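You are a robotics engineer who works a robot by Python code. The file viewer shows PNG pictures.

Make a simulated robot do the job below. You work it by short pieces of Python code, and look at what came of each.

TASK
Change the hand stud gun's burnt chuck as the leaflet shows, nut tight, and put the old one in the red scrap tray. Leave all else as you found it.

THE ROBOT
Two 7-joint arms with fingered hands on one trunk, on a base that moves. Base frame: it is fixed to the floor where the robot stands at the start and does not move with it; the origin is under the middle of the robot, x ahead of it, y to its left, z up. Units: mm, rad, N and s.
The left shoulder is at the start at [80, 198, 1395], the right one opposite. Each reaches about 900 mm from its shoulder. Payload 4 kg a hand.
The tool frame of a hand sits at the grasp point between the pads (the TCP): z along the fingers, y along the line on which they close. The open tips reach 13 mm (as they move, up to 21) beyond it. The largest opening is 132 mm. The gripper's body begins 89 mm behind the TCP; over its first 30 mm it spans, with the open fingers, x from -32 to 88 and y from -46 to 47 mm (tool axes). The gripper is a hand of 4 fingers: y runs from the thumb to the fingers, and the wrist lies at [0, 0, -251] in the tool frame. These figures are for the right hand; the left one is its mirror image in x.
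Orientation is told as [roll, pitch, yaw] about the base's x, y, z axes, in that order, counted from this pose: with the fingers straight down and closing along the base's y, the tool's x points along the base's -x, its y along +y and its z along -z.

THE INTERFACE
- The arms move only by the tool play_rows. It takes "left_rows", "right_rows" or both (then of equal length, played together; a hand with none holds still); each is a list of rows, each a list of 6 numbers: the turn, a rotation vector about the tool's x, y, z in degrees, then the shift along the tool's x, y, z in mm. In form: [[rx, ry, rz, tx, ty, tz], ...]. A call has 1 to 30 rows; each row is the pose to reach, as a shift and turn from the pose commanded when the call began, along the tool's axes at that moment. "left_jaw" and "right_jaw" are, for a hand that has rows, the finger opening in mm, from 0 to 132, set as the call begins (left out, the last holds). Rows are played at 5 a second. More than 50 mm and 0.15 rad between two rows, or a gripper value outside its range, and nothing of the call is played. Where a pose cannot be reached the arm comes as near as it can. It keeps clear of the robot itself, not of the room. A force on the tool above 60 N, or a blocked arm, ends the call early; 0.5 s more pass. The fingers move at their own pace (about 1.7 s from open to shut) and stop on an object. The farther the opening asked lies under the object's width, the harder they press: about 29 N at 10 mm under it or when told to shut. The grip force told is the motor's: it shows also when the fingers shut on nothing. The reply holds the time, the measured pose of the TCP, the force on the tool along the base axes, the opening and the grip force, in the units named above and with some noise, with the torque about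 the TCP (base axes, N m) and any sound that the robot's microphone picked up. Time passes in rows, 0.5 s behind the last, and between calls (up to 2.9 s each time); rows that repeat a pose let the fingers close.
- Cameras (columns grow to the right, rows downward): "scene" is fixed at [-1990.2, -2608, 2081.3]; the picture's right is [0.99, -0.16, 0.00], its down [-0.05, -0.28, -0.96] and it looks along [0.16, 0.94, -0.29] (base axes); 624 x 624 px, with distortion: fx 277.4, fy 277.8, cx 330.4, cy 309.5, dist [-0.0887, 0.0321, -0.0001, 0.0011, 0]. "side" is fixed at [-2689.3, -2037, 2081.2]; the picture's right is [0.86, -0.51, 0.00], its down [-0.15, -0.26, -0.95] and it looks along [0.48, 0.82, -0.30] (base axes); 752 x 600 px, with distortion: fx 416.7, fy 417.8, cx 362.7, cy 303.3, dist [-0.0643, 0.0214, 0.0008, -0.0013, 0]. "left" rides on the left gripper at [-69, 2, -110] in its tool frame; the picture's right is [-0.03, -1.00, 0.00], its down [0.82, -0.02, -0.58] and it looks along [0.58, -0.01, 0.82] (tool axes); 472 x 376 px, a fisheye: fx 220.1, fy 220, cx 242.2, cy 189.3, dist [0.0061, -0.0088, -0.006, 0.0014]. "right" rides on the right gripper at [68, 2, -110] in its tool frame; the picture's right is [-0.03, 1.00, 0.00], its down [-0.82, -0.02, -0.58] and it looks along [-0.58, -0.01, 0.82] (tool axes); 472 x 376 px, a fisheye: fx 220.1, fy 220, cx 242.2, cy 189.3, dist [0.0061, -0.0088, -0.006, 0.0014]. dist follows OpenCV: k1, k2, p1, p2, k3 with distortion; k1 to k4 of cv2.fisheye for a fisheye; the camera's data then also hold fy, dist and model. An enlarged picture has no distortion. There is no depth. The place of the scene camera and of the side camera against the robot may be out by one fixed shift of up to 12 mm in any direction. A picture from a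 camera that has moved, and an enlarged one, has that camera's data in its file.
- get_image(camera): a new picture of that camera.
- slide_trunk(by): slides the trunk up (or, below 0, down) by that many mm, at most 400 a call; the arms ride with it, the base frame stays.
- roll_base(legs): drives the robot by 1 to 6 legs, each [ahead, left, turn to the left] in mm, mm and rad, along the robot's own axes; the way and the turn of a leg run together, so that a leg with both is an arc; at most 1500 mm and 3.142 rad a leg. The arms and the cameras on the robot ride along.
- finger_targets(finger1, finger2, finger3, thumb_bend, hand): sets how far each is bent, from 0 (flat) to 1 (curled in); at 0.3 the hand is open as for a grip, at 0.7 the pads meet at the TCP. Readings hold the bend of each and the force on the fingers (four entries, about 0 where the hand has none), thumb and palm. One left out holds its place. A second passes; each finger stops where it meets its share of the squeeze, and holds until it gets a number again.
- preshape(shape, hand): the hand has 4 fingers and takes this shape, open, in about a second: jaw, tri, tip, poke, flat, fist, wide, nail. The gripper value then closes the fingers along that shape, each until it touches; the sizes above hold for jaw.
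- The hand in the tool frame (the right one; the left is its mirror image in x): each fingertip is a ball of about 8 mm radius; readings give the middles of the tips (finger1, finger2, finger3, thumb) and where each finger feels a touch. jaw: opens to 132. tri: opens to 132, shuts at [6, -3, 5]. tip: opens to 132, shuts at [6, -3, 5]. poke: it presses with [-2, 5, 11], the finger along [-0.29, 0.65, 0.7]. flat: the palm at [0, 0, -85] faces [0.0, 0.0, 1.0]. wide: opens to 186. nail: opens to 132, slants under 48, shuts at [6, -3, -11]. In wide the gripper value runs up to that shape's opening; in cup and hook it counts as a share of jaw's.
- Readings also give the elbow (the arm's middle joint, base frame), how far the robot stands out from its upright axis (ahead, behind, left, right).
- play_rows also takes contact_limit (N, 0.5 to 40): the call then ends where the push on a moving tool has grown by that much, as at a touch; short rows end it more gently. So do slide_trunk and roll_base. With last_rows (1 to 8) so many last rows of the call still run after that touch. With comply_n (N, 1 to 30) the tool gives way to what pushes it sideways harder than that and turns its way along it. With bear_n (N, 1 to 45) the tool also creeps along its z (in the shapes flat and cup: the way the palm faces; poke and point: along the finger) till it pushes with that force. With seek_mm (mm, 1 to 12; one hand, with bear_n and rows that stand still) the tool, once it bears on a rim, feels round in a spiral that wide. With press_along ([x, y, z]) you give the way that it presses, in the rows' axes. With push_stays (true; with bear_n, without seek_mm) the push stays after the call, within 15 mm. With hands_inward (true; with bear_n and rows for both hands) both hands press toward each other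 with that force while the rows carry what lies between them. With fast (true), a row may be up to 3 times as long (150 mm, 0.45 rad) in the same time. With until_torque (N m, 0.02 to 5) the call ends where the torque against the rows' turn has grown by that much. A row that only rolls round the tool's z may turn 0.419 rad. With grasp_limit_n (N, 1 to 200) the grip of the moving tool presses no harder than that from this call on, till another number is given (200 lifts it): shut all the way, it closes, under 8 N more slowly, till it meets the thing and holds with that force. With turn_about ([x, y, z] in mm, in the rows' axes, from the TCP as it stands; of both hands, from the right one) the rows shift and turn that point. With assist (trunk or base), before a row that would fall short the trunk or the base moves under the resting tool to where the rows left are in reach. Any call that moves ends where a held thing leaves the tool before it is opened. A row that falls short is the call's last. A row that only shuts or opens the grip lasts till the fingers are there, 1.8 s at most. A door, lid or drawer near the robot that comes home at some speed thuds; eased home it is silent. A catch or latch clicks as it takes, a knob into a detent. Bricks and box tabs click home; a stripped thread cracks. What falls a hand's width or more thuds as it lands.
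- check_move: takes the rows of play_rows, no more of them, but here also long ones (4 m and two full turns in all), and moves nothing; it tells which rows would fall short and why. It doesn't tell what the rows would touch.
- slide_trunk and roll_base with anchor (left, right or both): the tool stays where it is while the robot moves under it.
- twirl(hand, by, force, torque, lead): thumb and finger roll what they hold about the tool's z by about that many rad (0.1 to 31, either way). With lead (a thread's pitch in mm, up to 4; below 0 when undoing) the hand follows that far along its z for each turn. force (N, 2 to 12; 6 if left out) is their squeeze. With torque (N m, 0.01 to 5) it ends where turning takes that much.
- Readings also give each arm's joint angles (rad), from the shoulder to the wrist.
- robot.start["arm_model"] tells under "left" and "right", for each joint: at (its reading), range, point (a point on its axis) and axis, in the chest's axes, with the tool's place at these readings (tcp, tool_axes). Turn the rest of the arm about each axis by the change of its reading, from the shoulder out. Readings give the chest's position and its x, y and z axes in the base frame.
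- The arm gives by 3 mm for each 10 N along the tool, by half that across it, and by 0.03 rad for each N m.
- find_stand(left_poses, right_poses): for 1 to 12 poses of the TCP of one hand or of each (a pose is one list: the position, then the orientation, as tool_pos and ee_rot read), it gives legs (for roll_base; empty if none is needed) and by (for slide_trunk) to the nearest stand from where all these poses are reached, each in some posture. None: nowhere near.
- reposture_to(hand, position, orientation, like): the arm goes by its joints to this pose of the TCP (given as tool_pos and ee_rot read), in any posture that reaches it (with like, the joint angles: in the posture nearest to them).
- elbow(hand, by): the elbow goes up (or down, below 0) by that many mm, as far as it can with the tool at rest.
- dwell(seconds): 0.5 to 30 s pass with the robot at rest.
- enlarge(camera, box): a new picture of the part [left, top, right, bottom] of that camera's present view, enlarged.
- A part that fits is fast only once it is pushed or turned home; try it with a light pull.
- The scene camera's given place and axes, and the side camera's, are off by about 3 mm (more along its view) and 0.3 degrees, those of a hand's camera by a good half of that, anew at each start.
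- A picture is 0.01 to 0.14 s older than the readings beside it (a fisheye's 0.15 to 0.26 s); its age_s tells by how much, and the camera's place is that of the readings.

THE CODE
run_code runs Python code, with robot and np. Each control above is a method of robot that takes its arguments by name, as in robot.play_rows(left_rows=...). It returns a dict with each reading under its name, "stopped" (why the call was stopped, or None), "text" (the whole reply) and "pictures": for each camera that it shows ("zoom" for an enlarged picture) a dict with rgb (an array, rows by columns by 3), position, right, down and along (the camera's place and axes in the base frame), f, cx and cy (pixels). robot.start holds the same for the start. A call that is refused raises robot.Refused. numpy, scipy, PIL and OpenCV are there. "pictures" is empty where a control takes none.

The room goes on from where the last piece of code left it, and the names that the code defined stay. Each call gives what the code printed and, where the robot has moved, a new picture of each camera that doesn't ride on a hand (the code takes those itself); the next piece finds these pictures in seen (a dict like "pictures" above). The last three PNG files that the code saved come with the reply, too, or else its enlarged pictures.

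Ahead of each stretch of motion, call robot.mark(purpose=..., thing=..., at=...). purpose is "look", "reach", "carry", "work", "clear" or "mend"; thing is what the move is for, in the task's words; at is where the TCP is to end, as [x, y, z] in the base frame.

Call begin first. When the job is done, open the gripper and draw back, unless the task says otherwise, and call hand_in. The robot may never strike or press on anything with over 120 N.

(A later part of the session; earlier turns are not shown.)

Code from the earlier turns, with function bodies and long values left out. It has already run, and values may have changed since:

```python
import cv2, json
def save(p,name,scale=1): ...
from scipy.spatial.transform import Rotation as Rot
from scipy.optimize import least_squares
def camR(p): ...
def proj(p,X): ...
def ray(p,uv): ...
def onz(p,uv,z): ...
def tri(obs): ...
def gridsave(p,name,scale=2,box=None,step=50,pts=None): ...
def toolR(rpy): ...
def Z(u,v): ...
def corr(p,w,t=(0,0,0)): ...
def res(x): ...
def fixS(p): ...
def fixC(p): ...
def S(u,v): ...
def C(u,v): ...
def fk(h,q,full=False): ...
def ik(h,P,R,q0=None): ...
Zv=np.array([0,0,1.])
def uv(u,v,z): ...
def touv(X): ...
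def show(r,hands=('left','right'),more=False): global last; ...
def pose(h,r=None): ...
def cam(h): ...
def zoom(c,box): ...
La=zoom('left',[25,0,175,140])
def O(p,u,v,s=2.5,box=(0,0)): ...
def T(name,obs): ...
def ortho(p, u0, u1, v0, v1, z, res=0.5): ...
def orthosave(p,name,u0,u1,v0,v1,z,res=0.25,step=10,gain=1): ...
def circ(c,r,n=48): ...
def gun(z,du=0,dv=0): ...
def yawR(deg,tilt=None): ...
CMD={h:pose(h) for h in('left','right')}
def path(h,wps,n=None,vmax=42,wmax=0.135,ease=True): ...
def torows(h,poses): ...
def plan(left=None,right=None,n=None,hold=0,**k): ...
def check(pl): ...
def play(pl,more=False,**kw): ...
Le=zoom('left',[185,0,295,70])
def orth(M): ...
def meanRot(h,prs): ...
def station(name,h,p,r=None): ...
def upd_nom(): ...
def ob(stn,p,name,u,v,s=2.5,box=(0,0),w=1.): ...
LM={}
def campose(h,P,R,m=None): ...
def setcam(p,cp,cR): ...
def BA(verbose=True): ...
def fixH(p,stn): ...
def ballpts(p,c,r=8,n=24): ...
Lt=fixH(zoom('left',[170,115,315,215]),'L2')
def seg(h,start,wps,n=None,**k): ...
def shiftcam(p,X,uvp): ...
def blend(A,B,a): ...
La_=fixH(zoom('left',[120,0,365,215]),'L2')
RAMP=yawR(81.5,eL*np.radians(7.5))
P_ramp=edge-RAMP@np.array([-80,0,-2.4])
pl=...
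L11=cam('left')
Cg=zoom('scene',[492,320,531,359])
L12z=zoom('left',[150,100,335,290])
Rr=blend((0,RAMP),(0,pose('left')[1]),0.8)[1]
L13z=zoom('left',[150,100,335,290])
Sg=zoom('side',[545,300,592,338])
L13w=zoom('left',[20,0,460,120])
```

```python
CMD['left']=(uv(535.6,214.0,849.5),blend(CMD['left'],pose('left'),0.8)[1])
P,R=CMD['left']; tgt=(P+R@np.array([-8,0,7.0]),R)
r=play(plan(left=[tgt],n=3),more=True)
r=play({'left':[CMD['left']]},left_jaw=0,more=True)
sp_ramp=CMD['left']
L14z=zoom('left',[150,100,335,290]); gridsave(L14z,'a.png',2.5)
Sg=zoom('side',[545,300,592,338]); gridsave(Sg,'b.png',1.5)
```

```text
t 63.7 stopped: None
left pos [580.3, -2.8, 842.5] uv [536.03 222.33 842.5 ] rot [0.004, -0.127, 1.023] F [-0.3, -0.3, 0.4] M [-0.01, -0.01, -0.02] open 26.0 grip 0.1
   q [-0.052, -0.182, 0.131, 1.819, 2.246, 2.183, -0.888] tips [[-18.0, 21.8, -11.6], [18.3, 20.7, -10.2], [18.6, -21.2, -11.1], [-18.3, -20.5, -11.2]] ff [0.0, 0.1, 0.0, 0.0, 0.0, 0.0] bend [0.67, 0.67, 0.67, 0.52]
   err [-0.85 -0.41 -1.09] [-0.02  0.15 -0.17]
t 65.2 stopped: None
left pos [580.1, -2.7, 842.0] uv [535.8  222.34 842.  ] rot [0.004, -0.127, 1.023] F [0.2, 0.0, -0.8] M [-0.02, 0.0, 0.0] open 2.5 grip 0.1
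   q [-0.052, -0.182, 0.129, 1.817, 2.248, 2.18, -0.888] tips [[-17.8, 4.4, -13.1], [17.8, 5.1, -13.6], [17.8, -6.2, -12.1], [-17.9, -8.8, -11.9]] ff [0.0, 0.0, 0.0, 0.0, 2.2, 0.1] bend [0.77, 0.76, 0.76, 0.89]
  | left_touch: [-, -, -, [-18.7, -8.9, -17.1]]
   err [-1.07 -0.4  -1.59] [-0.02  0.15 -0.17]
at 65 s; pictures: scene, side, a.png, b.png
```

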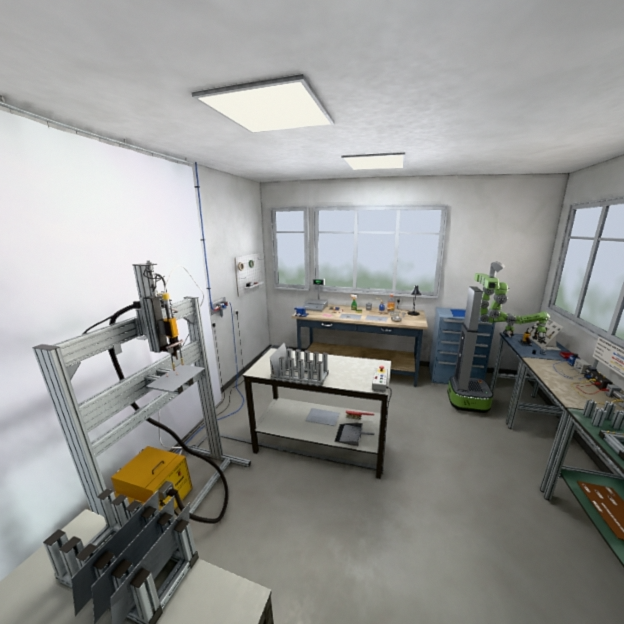

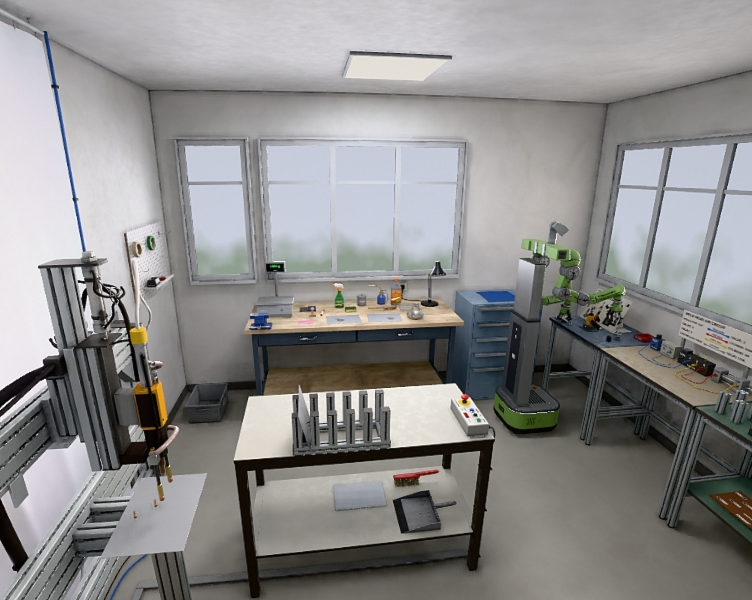

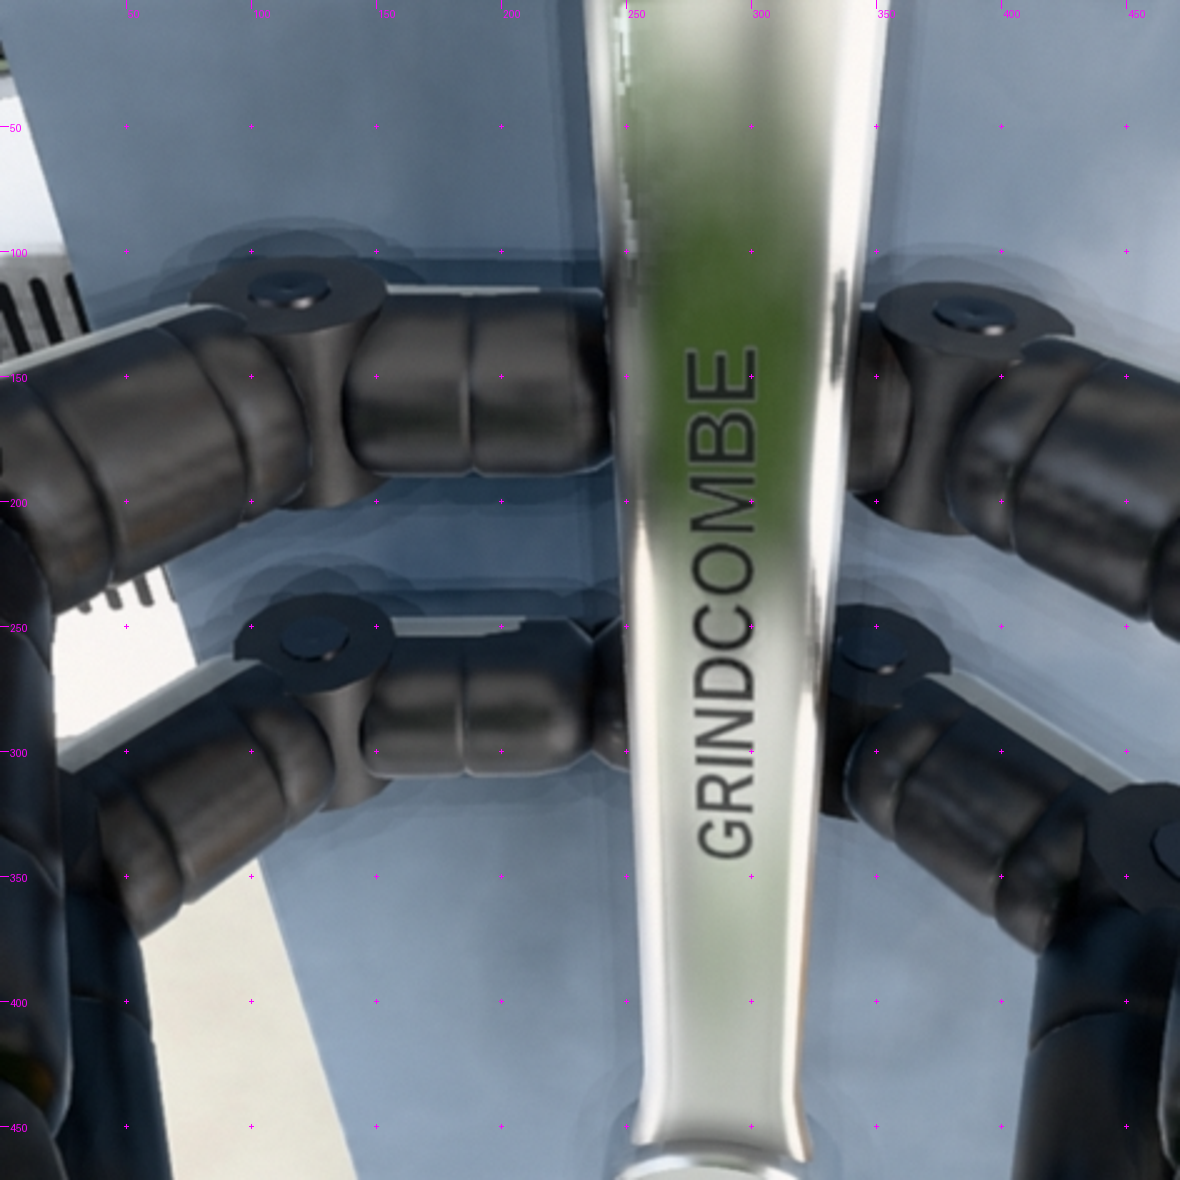

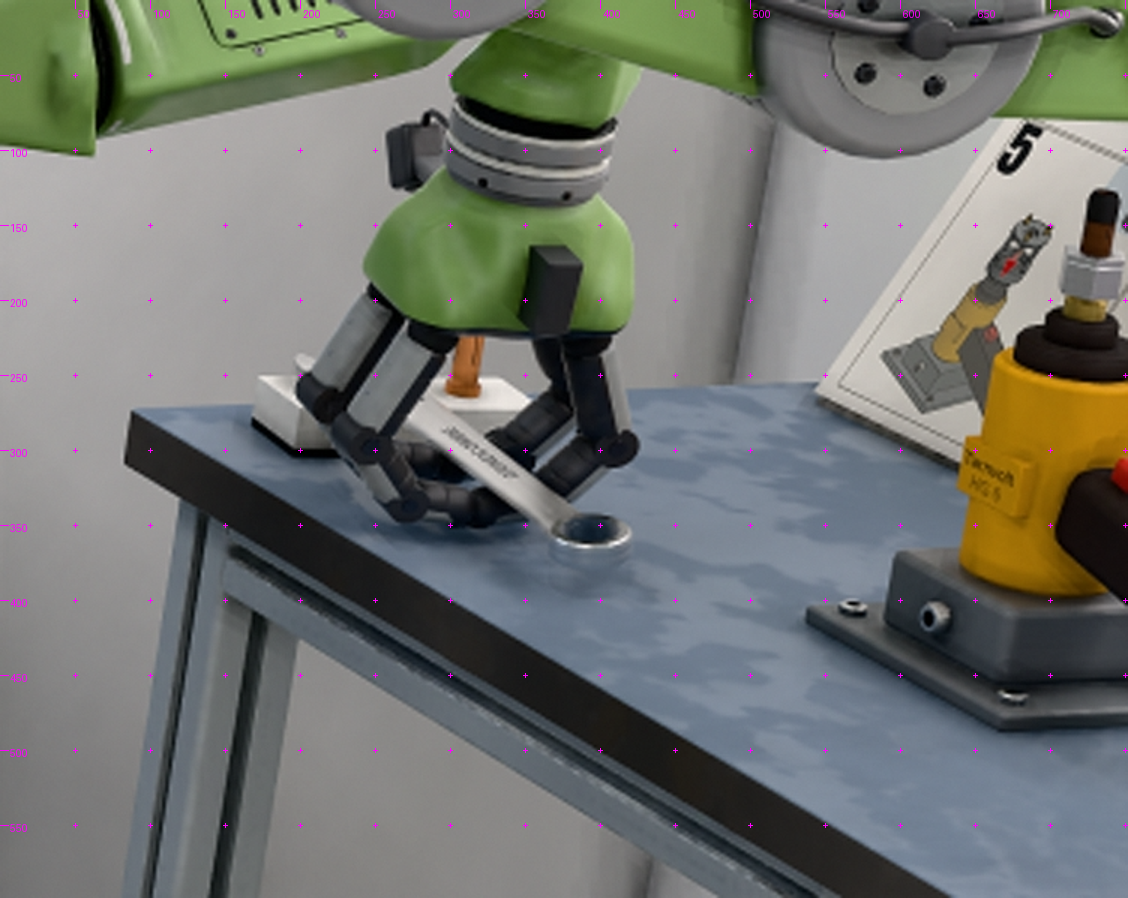

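```python
La1=fixH(La,'L1')
def gray(a): 
    g=cv2.cvtColor(a,cv2.COLOR_RGB2GRAY).astype(np.float32); return cv2.GaussianBlur(g,(0,0),1.5)-cv2.GaussianBlur(g,(0,0),6)
for nm,(u0,u1,v0,v1) in dict(t19=(668,681,268,288),text=(672,681,190,246),text2=(672,681,190,215)).items():
    sc=[]
    for z in np.arange(842,852,0.5):
        a=gray(ortho(La1,u0,u1,v0,v1,z,0.2)); b=gray(ortho(La_,u0,u1,v0,v1,z,0.2))
        sc.append((round(float(np.corrcoef(a.ravel(),b.ravel())[0,1]),2),z))
    print(nm,sorted(sc)[-3:])
L14=cam('left'); station('L14','left',L14)
L14w=zoom('left',[20,0,460,120]); gridsave(L14w,'a.png',2.5)
L14m=zoom('left',[160,0,360,230]); gridsave(L14m,'b.png',2.5)
orthosave(La_,'c.png',645,700,180,345,845.5,0.125,5)
```

```text
t19 [(0.61, np.float64(847.0)), (0.87, np.float64(848.0)), (0.89, np.float64(847.5))]
text [(0.62, np.float64(847.5)), (0.66, np.float64(848.5)), (0.83, np.float64(848.0))]
text2 [(0.61, np.float64(847.5)), (0.73, np.float64(848.5)), (0.88, np.float64(848.0))]
at 65 s; pictures: a.png, b.png, c.png
```

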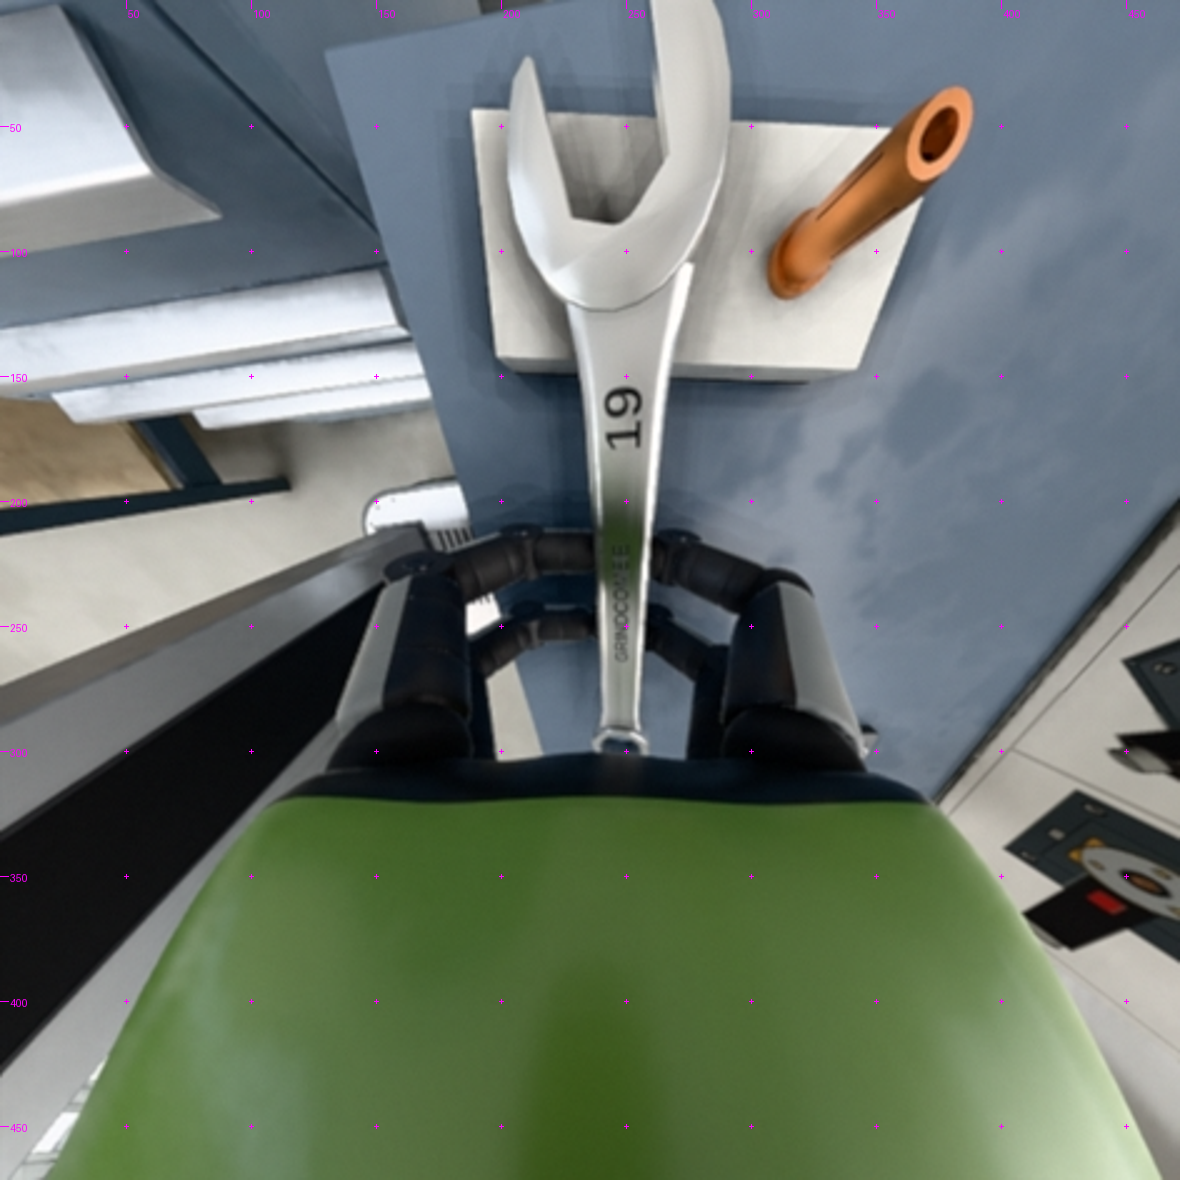

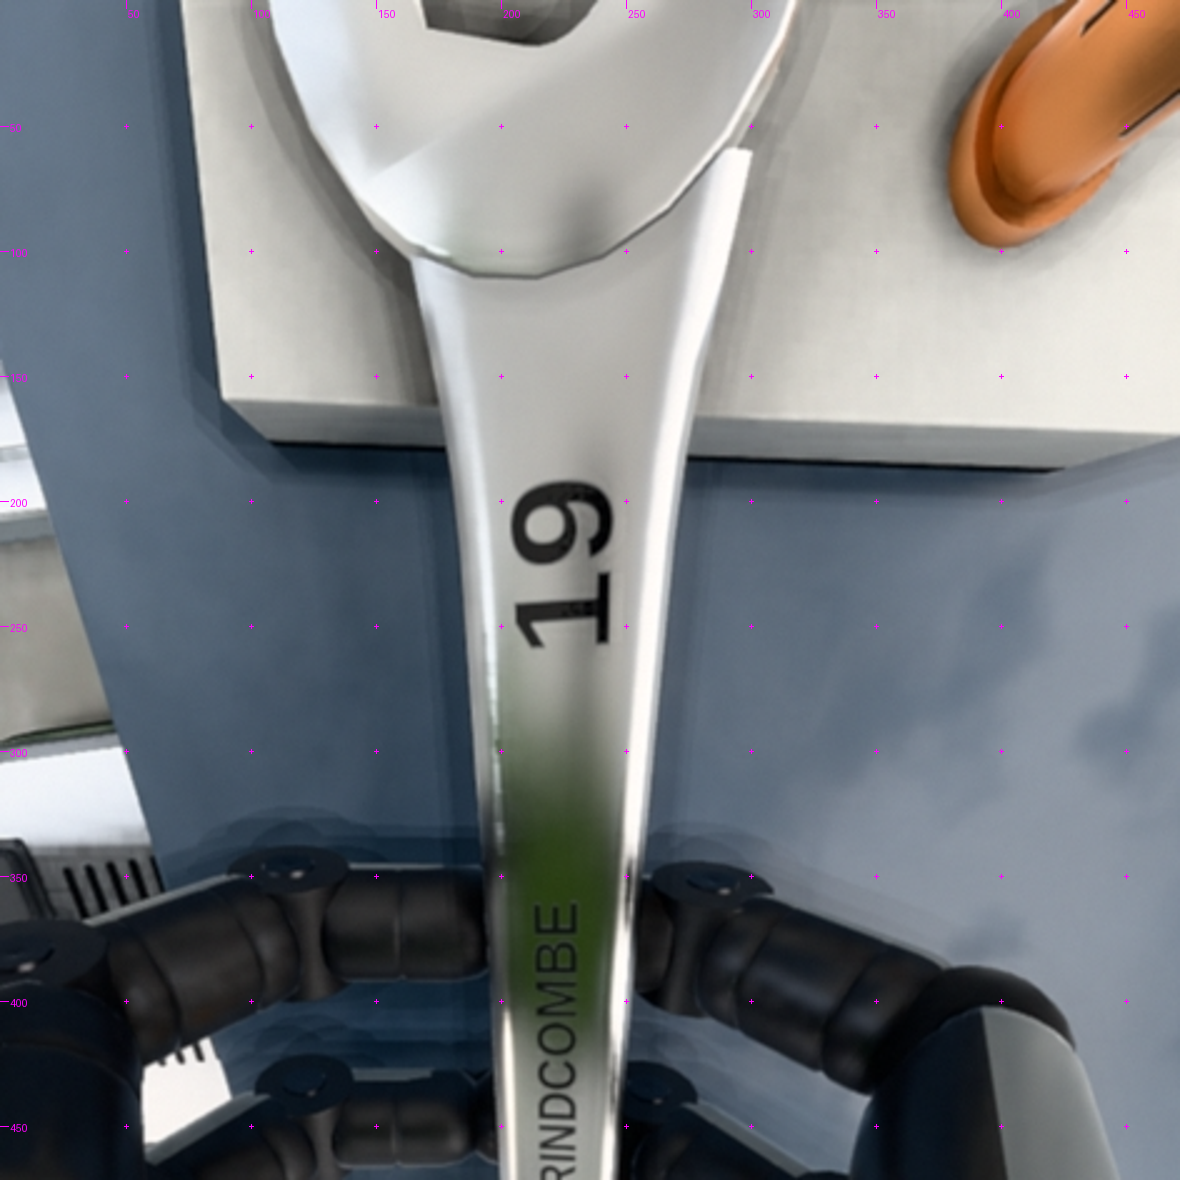

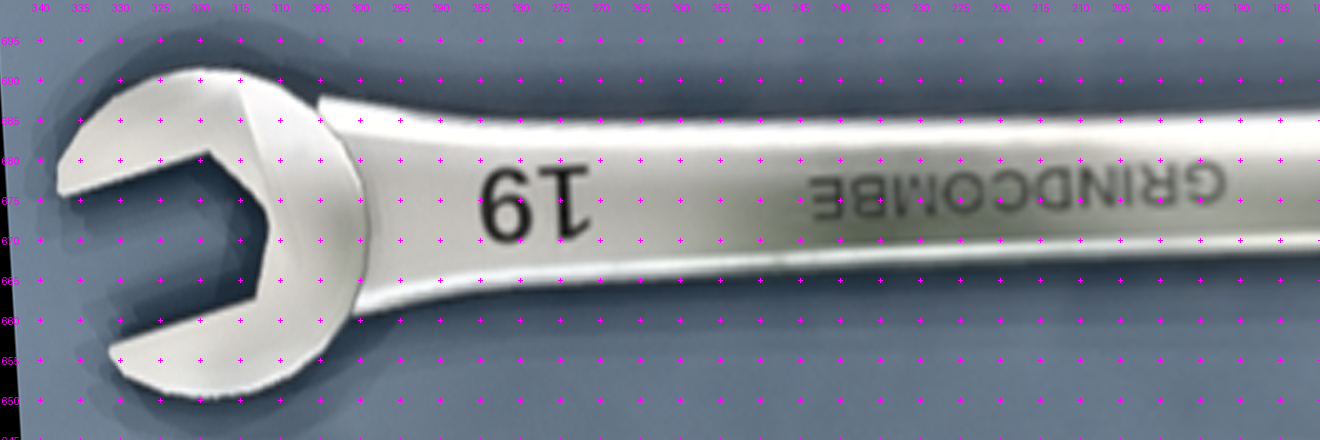

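```python
def up(p,u,v,z,s=2.5,box=(0,0)): return onz(p,(u/s-.5+box[0],v/s-.5+box[1]),z)
Le_=fixH(Le,'L2')
SPM={'jawA':LM['jawA'],'jawB':LM['jawB'],'ring':LM['ring'],
     'oneA':up(Le_,671,775,847.8),'oneB':up(Le_,671,860,847.8),'nine':up(Le_,622,665,847.8),'neck':up(Le_,806,351,847.0),
     'G':up(Lt,692,268,848.0,3,(0,60))}
orthosave(La_,'c.png',645,700,180,345,848.0,0.125,5)
def opx(x,y,z,u1=700,v1=345,res=.125): return uv(u1-y*res,v1-x*res,z)
for k,v_ in SPM.items(): print(k,touv(v_))
```

```text
jawA [680.82 317.75 848.3 ]
jawB [662.45 311.83 848.38]
ring [678.81 134.08 852.69]
oneA [678.63 276.92 847.8 ]
oneB [679.1  270.84 847.8 ]
nine [673.81 284.15 847.8 ]
neck [687.49 304.3  847.  ]
G [677.14 191.35 848.  ]
at 65 s; pictures: c.png
```

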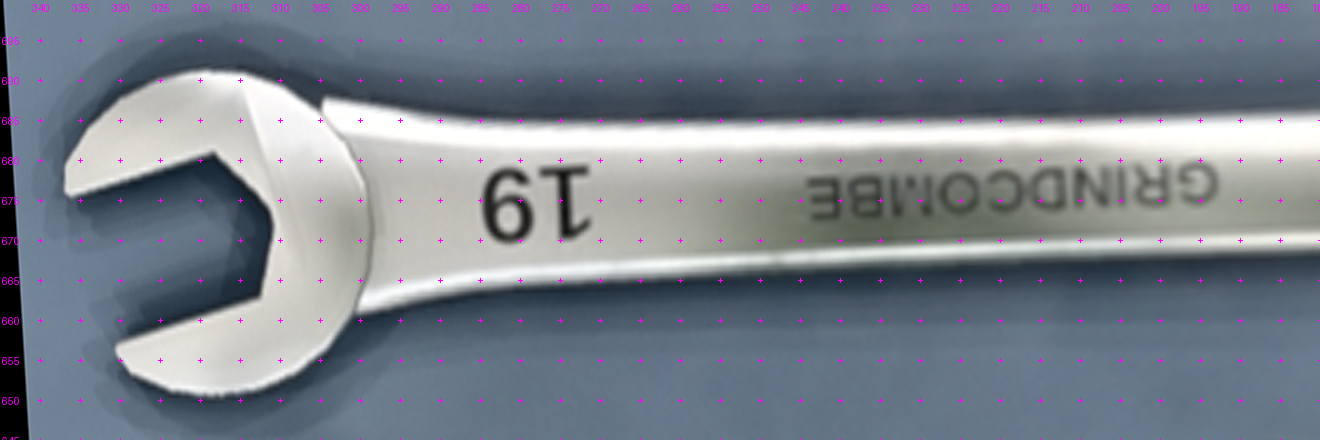

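```python
def reproj(src,dst,dd=0.):
    h,w=dst['rgb'].shape[:2]; xs,ys=np.meshgrid(np.arange(w),np.arange(h))
    mx=((xs+dd-dst['cx'])/dst['f']*src['f']+src['cx']-dd).astype(np.float32); my=((ys+dd-dst['cy'])/dst['f']*src['f']+src['cy']-dd).astype(np.float32)
    return cv2.remap(src['rgb'],mx,my,cv2.INTER_CUBIC)
for dd in (-1,-.5,0,.5,1):
    a=cv2.cvtColor(reproj(L14w,L14m,dd),cv2.COLOR_RGB2GRAY).astype(np.float32); b=cv2.GaussianBlur(cv2.cvtColor(L14m['rgb'],cv2.COLOR_RGB2GRAY).astype(np.float32),(0,0),1.5)
    W=np.eye(2,3,dtype=np.float32); cc,W=cv2.findTransformECC(b,a,W,cv2.MOTION_TRANSLATION); print(dd,cc,W[:,2])
print(L14w['f'],L14m['f'],La_['f'])
```

```text
-1 0.9864328138644471 [-2.17 -1.92]
-0.5 0.9860407355623085 [-1.33 -1.07]
0 0.98528052482333 [-0.47 -0.22]
0.5 0.9855645834443709 [0.36 0.61]
1 0.9857595371582204 [1.2  1.46]
110.1 295.8 258.5
at 65 s; pictures: none, as the robot has not moved
```

```python
SPM['tipA']=opx(66,196,848.3); SPM['tipB']=opx(116,345,848.3)
SPM['E']=up(fixH(La_,'L2'),0,0,848) # placeholder, replaced below
SPM['E']=opx(806,178,848.0)+uv(0,-0.5,0)   # corner of the E on the +u side
SPM['G']=uv(677.14,191.7,848.0)
# spanner frame: origin at the mouth's hex centre on the head's top, X out of the shank towards the head, Z up
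dAB=SPM['jawA']-SPM['jawB']; dAB[2]=0; mdir=np.cross(Zv,dAB); mdir/=np.linalg.norm(mdir)
print('gap',np.linalg.norm(dAB),'tips gap',(SPM['tipA']-SPM['tipB'])@dAB/np.linalg.norm(dAB),touv(mdir))
SO=(SPM['jawA']+SPM['jawB'])/2+mdir*5.5; SO[2]=848.35
SX=uv(-0.028,1,0); SX/=np.linalg.norm(SX); SR=np.array([SX,np.cross(Zv,SX),Zv]).T
SPL={k:SR.T@(x-SO) for k,x in SPM.items()}
for k in SPL: print(k,SPL[k])
def toolcam(h,p): return setcam(p,*campose(h,np.zeros(3),np.eye(3)))
def fitsp(obs,h='left',x0=None,rollw=1.):
    R0_=np.array([[-1,0,0],[0,1,0],[0,0,-1.]])
    def f(x):
        R=Rot.from_rotvec(x[3:]).as_matrix()@R0_; r=[]
        for p,n,u,v in obs: r+=list(proj(toolcam(h,p),x[:3]+R@SPL[n])[0]-np.array([u/2.5-.5,v/2.5-.5]))
        return np.r_[r,x[3]*rollw]
    s=least_squares(f,np.array([-105,0,-10,0,0,0.]) if x0 is None else x0); x=s.x
    R=Rot.from_rotvec(x[3:]).as_matrix()@R0_
    print('origin',x[:3],'rot deg',np.degrees(x[3:]),'res',s.fun)
    for xt in(-18,18):
        L=(xt-x[0]); print('  shank top at x=%d:'%xt, x[:3]+R@np.array([-L,-3.6,-0.35]))
    return x[:3],R
print('before'); A13=fitsp([(L13w,'jawA',654,160),(L13w,'jawB',569,194),(L13w,'tipB',537,27),(L13w,'neck',671,259),(L13w,'oneA',620,399),(L13w,'oneB',619,418),(L13z,'E',651,186),(L13z,'G',604,659),(L13z,'ring',582,1006)])
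print('now'); A14=fitsp([(L14w,'jawA',667,156),(L14w,'tipB',529,57),(L14m,'jawB',426,27),(L14m,'neck',751,151),(L14m,'oneA',609,574),(L14m,'oneB',609,644),(L14m,'nine',563,481),(L14z,'E',755,348),(L14z,'G',724,860)])
```

```text
gap 19.309154052859938 tips gap 19.644240535418096 [-0.31  0.95 -0.  ]
jawA [ -2.58 -10.81  -0.05]
jawB [-7.98  7.73  0.03]
ring [-186.12   -3.66    4.34]
oneA [-43.33  -7.47  -0.55]
oneB [-49.42  -7.77  -0.55]
nine [-35.98  -2.86  -0.55]
neck [-16.22 -17.09  -1.35]
G [-128.48   -3.6    -0.35]
tipA [16.56 -6.02 -0.05]
tipB [10.83 12.78 -0.05]
E [-76.47  -5.66  -0.35]
before
origin [-109.9     0.84   -9.8 ] rot deg [ 2.25 -0.13  0.59] res [ 0.28 -0.76 -1.04  1.27  0.12 -0.36 -0.29  0.58 -0.21 -1.07 -0.2   0.99  1.02  0.18 -0.85 -0.92  0.11  0.55  0.04]
  shank top at x=-18: [-17.97  -1.82  -9.36]
  shank top at x=18: [18.03 -1.45 -9.27]
now
origin [-103.75   -0.15  -21.56] rot deg [ 8.98  4.71 -4.53] res [ 1.04 -0.19  1.94 -1.33 -1.25  1.13  0.32 -0.08 -0.49 -0.33 -0.43  0.11 -0.98  0.57  1.57 -1.05 -0.58  0.5   0.16]
  shank top at x=-18: [-18.84  -9.94 -29.29]
  shank top at x=18: [ 16.93 -12.54 -32.45]
at 65 s; pictures: none, as the robot has not moved
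```

```python
robot.mark(purpose='mend',thing='spanner',at=list(uv(512,226,843)))
CMD['left']=(uv(535.9,222.3,842.3),CMD['left'][1])
P,R=CMD['left']
ps=[(P+R@np.array([0,y,0])+Zv*dz,R) for y,dz in ((12,0.5),(21,1),(26,1),(26,1))]
r=play({'left':ps},left_jaw=44,more=True)
L15m=zoom('left',[130,0,400,290]); gridsave(L15m,'a.png',2.5)
Sg=zoom('side',[540,300,587,338]); gridsave(Sg,'b.png',1.5)
```

```text
t 66.6 stopped: None
left pos [559.3, 11.3, 844.3] uv [511.2  227.19 844.3 ] rot [0.002, -0.129, 1.024] F [0.3, -0.3, 0.5] M [-0.02, 0.01, 0.01] open 35.8 grip 0.1
   q [-0.044, -0.265, 0.136, 1.894, 2.248, 2.178, -0.895] tips [[-18.1, 19.9, -13.3], [18.3, 21.8, -12.6], [17.4, -23.7, -12.6], [-18.7, -27.1, -11.2]] ff [0.1, 0.0, 0.1, 0.0, 0.4, 0.1] bend [0.69, 0.69, 0.67, 0.48]
  | left_touch: [-, -, -, [-21.2, -20.2, -11.6]]
   err [1.03 1.1  0.95] [ 0.01 -0.   -0.13]
at 67 s; pictures: scene, side, a.png, b.png
```

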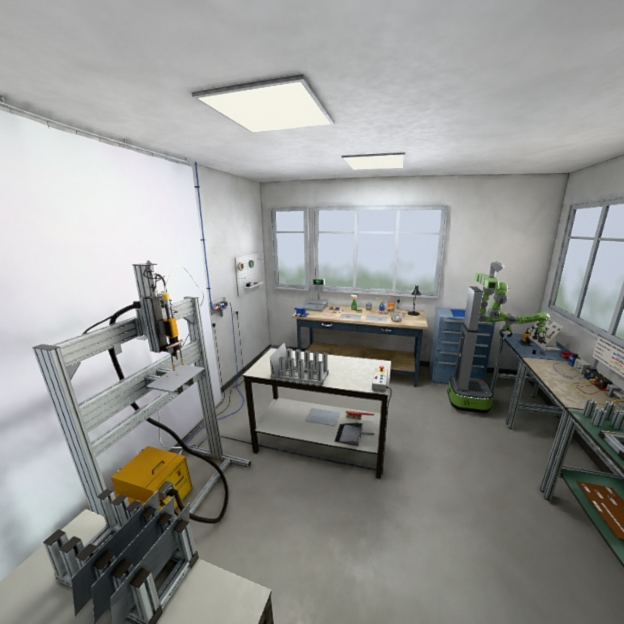

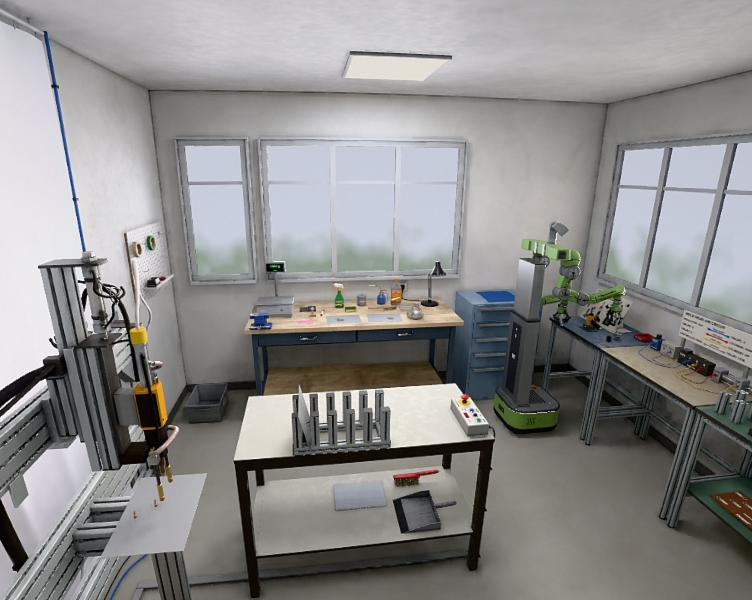

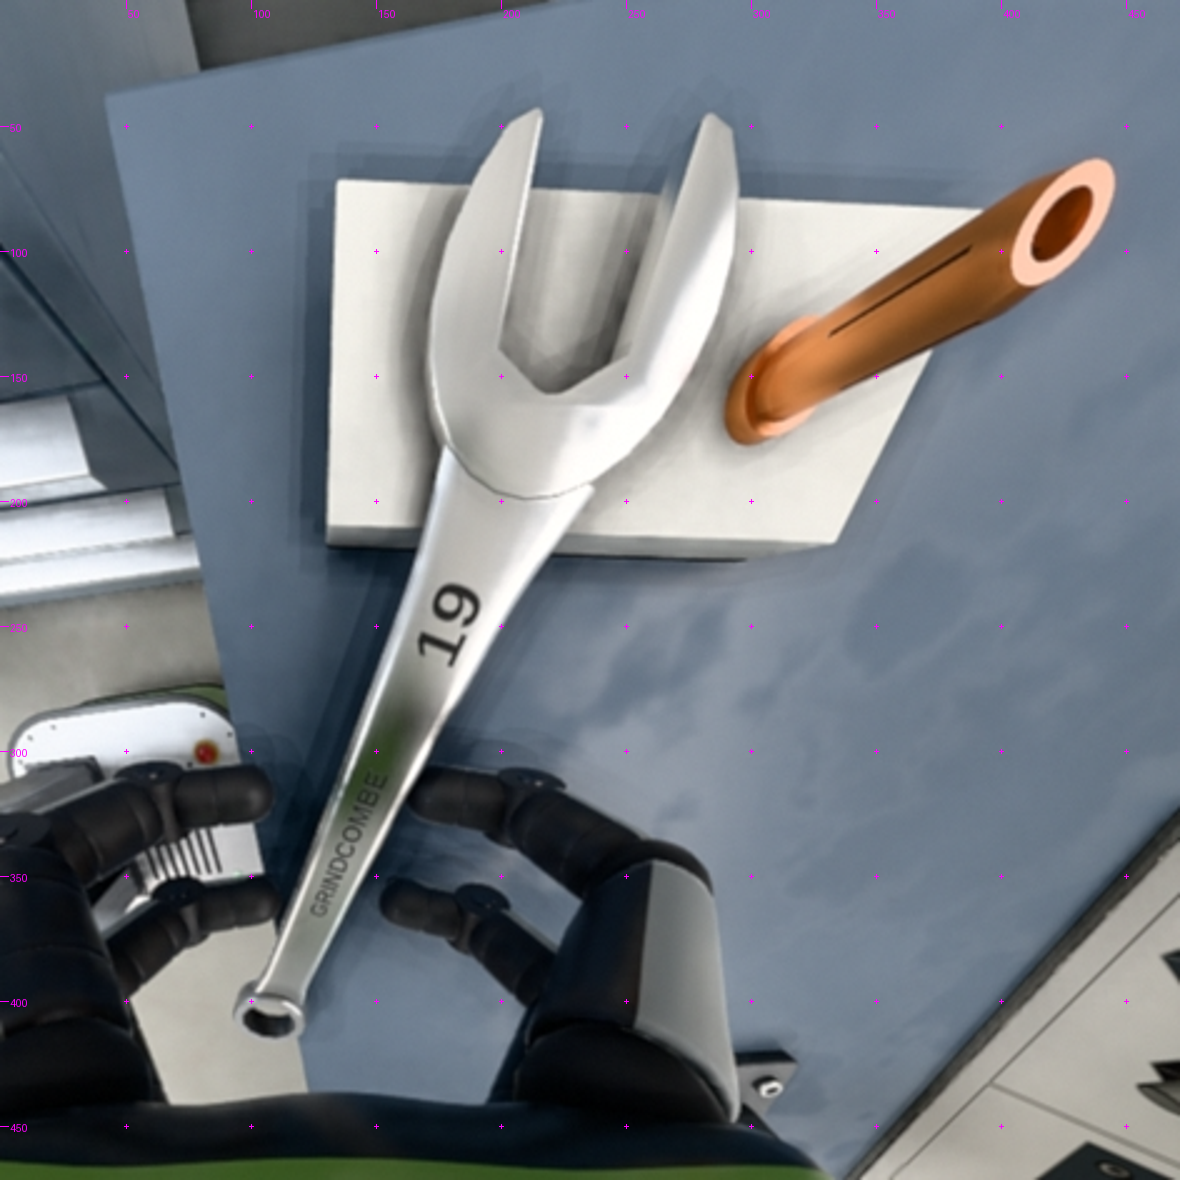

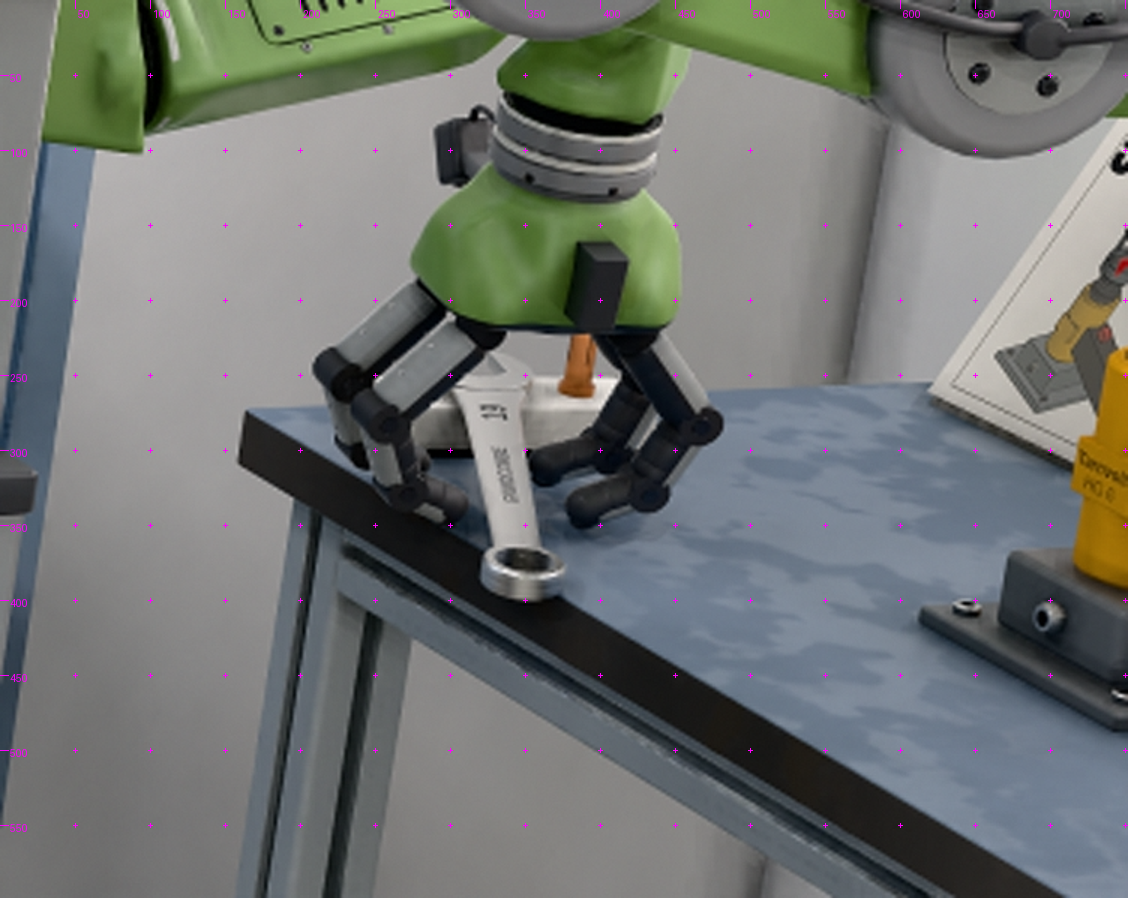

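```python
g=robot.get_image(camera='left'); L16=g['pictures']['left']; print(g['text'])
L16m=zoom('left',[130,0,400,290]); gridsave(L16m,'a.png',2.5)
L16z=zoom('left',[150,100,335,290]); gridsave(L16z,'b.png',2.5)
Sg=zoom('side',[540,300,587,338]); gridsave(Sg,'c.png',1.5)
```

```text
taken
at 67 s; pictures: a.png, b.png, c.png
```

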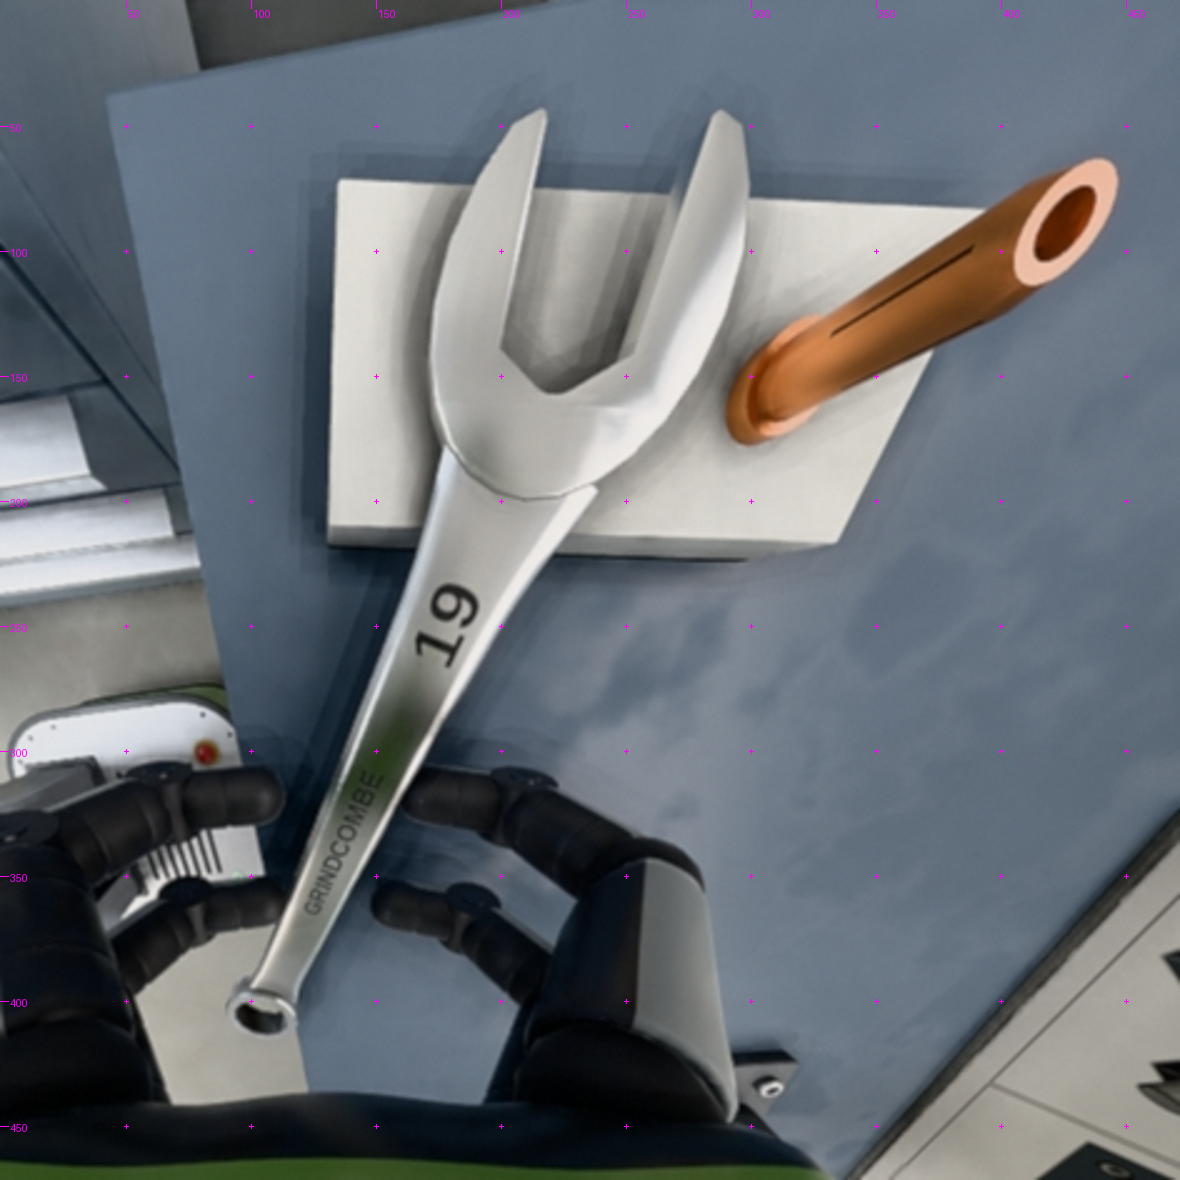

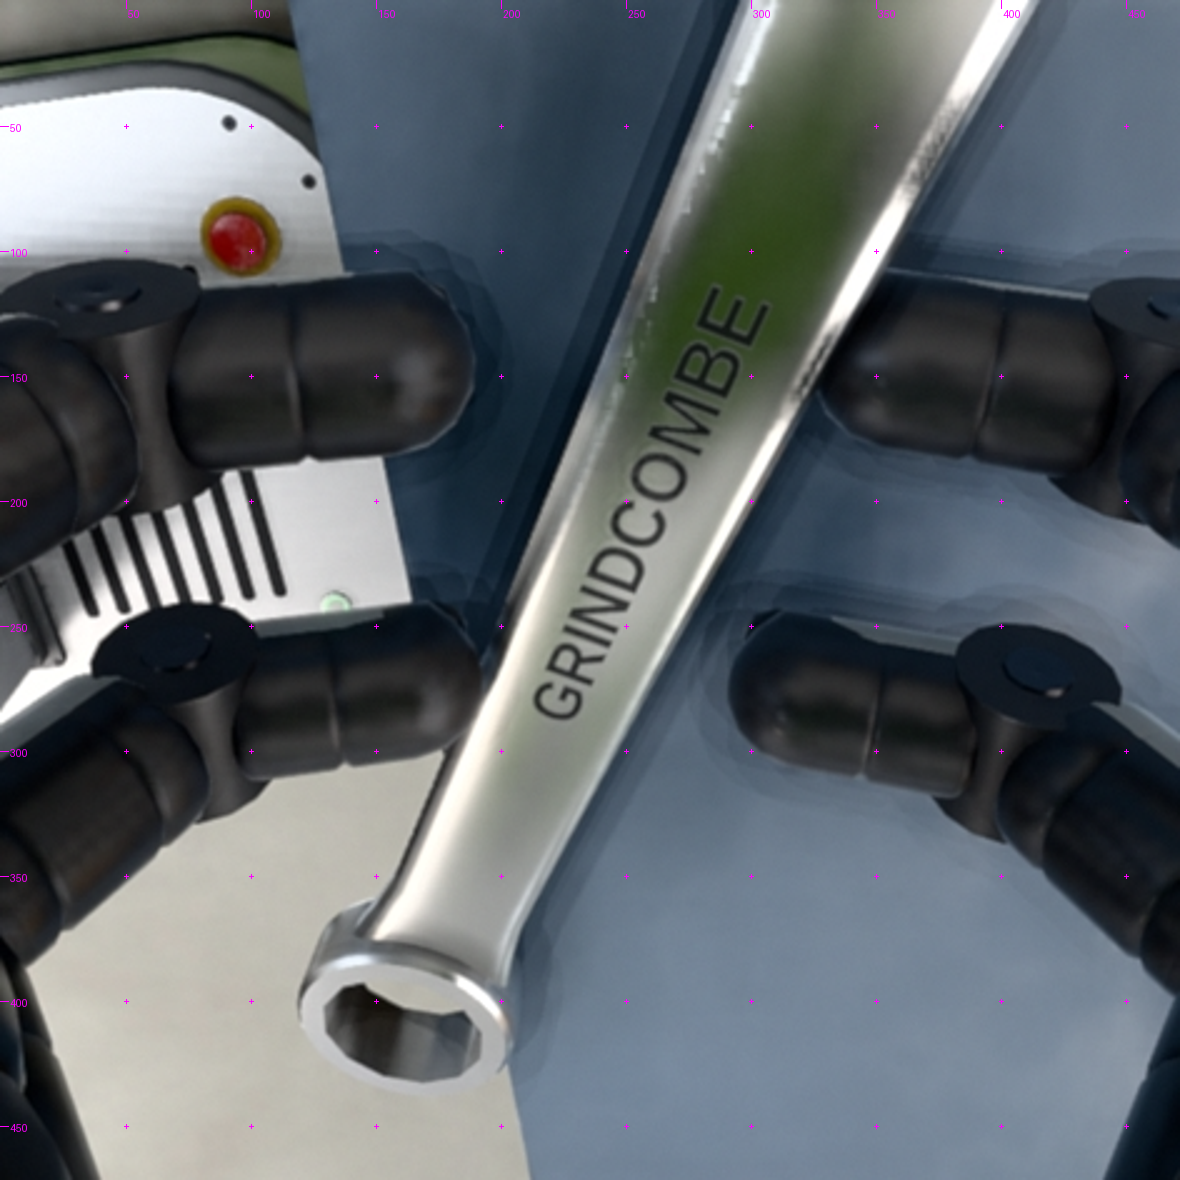

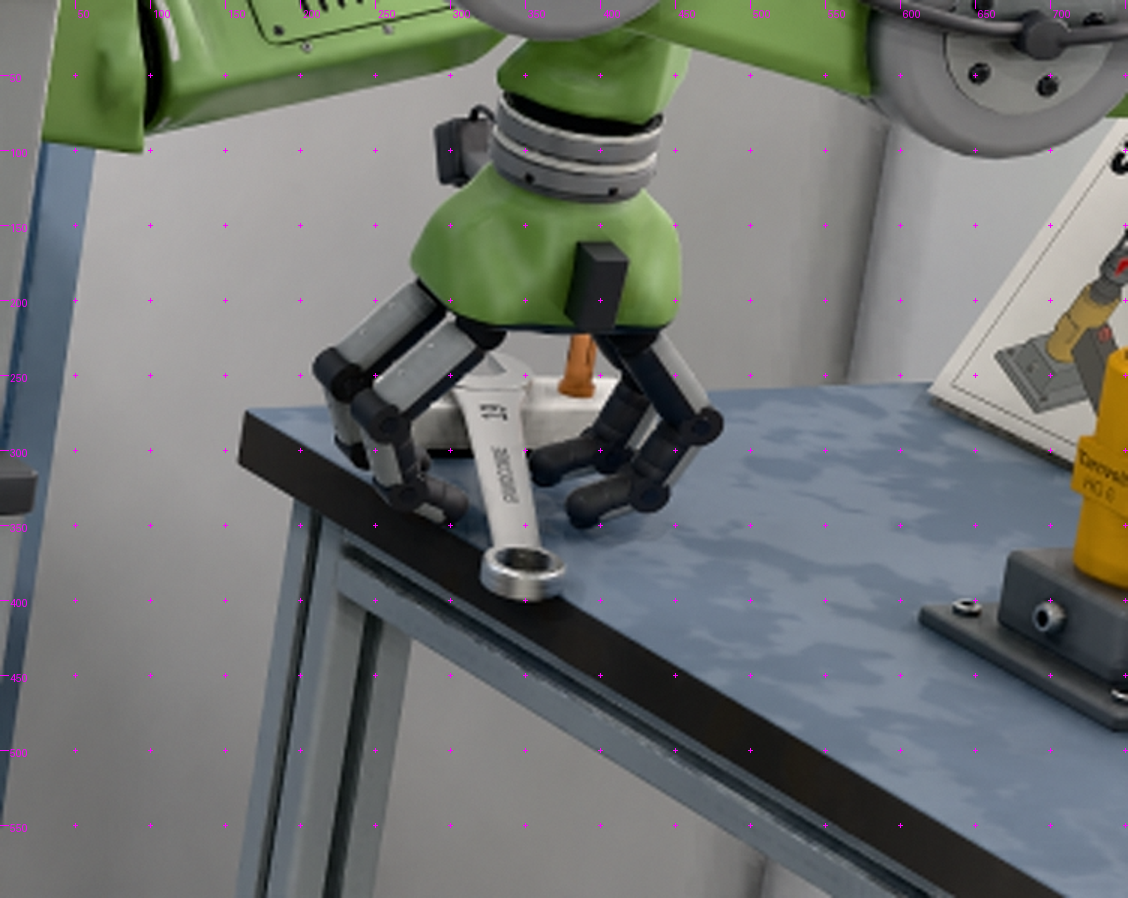

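```python
r=play({'left':[CMD['left']]},more=True)
L17=cam('left'); station('L17','left',L17)
L17m=zoom('left',[130,0,400,290]); gridsave(L17m,'a.png',2.5)
L17z=zoom('left',[150,100,335,290]); gridsave(L17z,'b.png',2.5)
Sg=zoom('side',[540,300,587,338]); gridsave(Sg,'c.png',1.5)
```

```text
t 67.2 stopped: None
left pos [559.3, 11.3, 844.4] uv [511.2  227.19 844.4 ] rot [0.002, -0.129, 1.024] F [0.8, -0.4, 0.3] M [-0.01, -0.02, 0.05] open 42.3 grip 0.0
   q [-0.044, -0.265, 0.136, 1.894, 2.248, 2.178, -0.895] tips [[-18.0, 29.9, -10.5], [18.0, 30.3, -10.4], [17.8, -30.8, -11.1], [-17.8, -30.3, -11.2]] ff [0.0, 0.0, 0.2, 0.0, 0.0, 0.1] bend [0.61, 0.6, 0.6, 0.44]
   err [1.03 1.1  1.05] [ 0.01 -0.   -0.13]
at 67 s; pictures: scene, side, a.png, b.png, c.png
```

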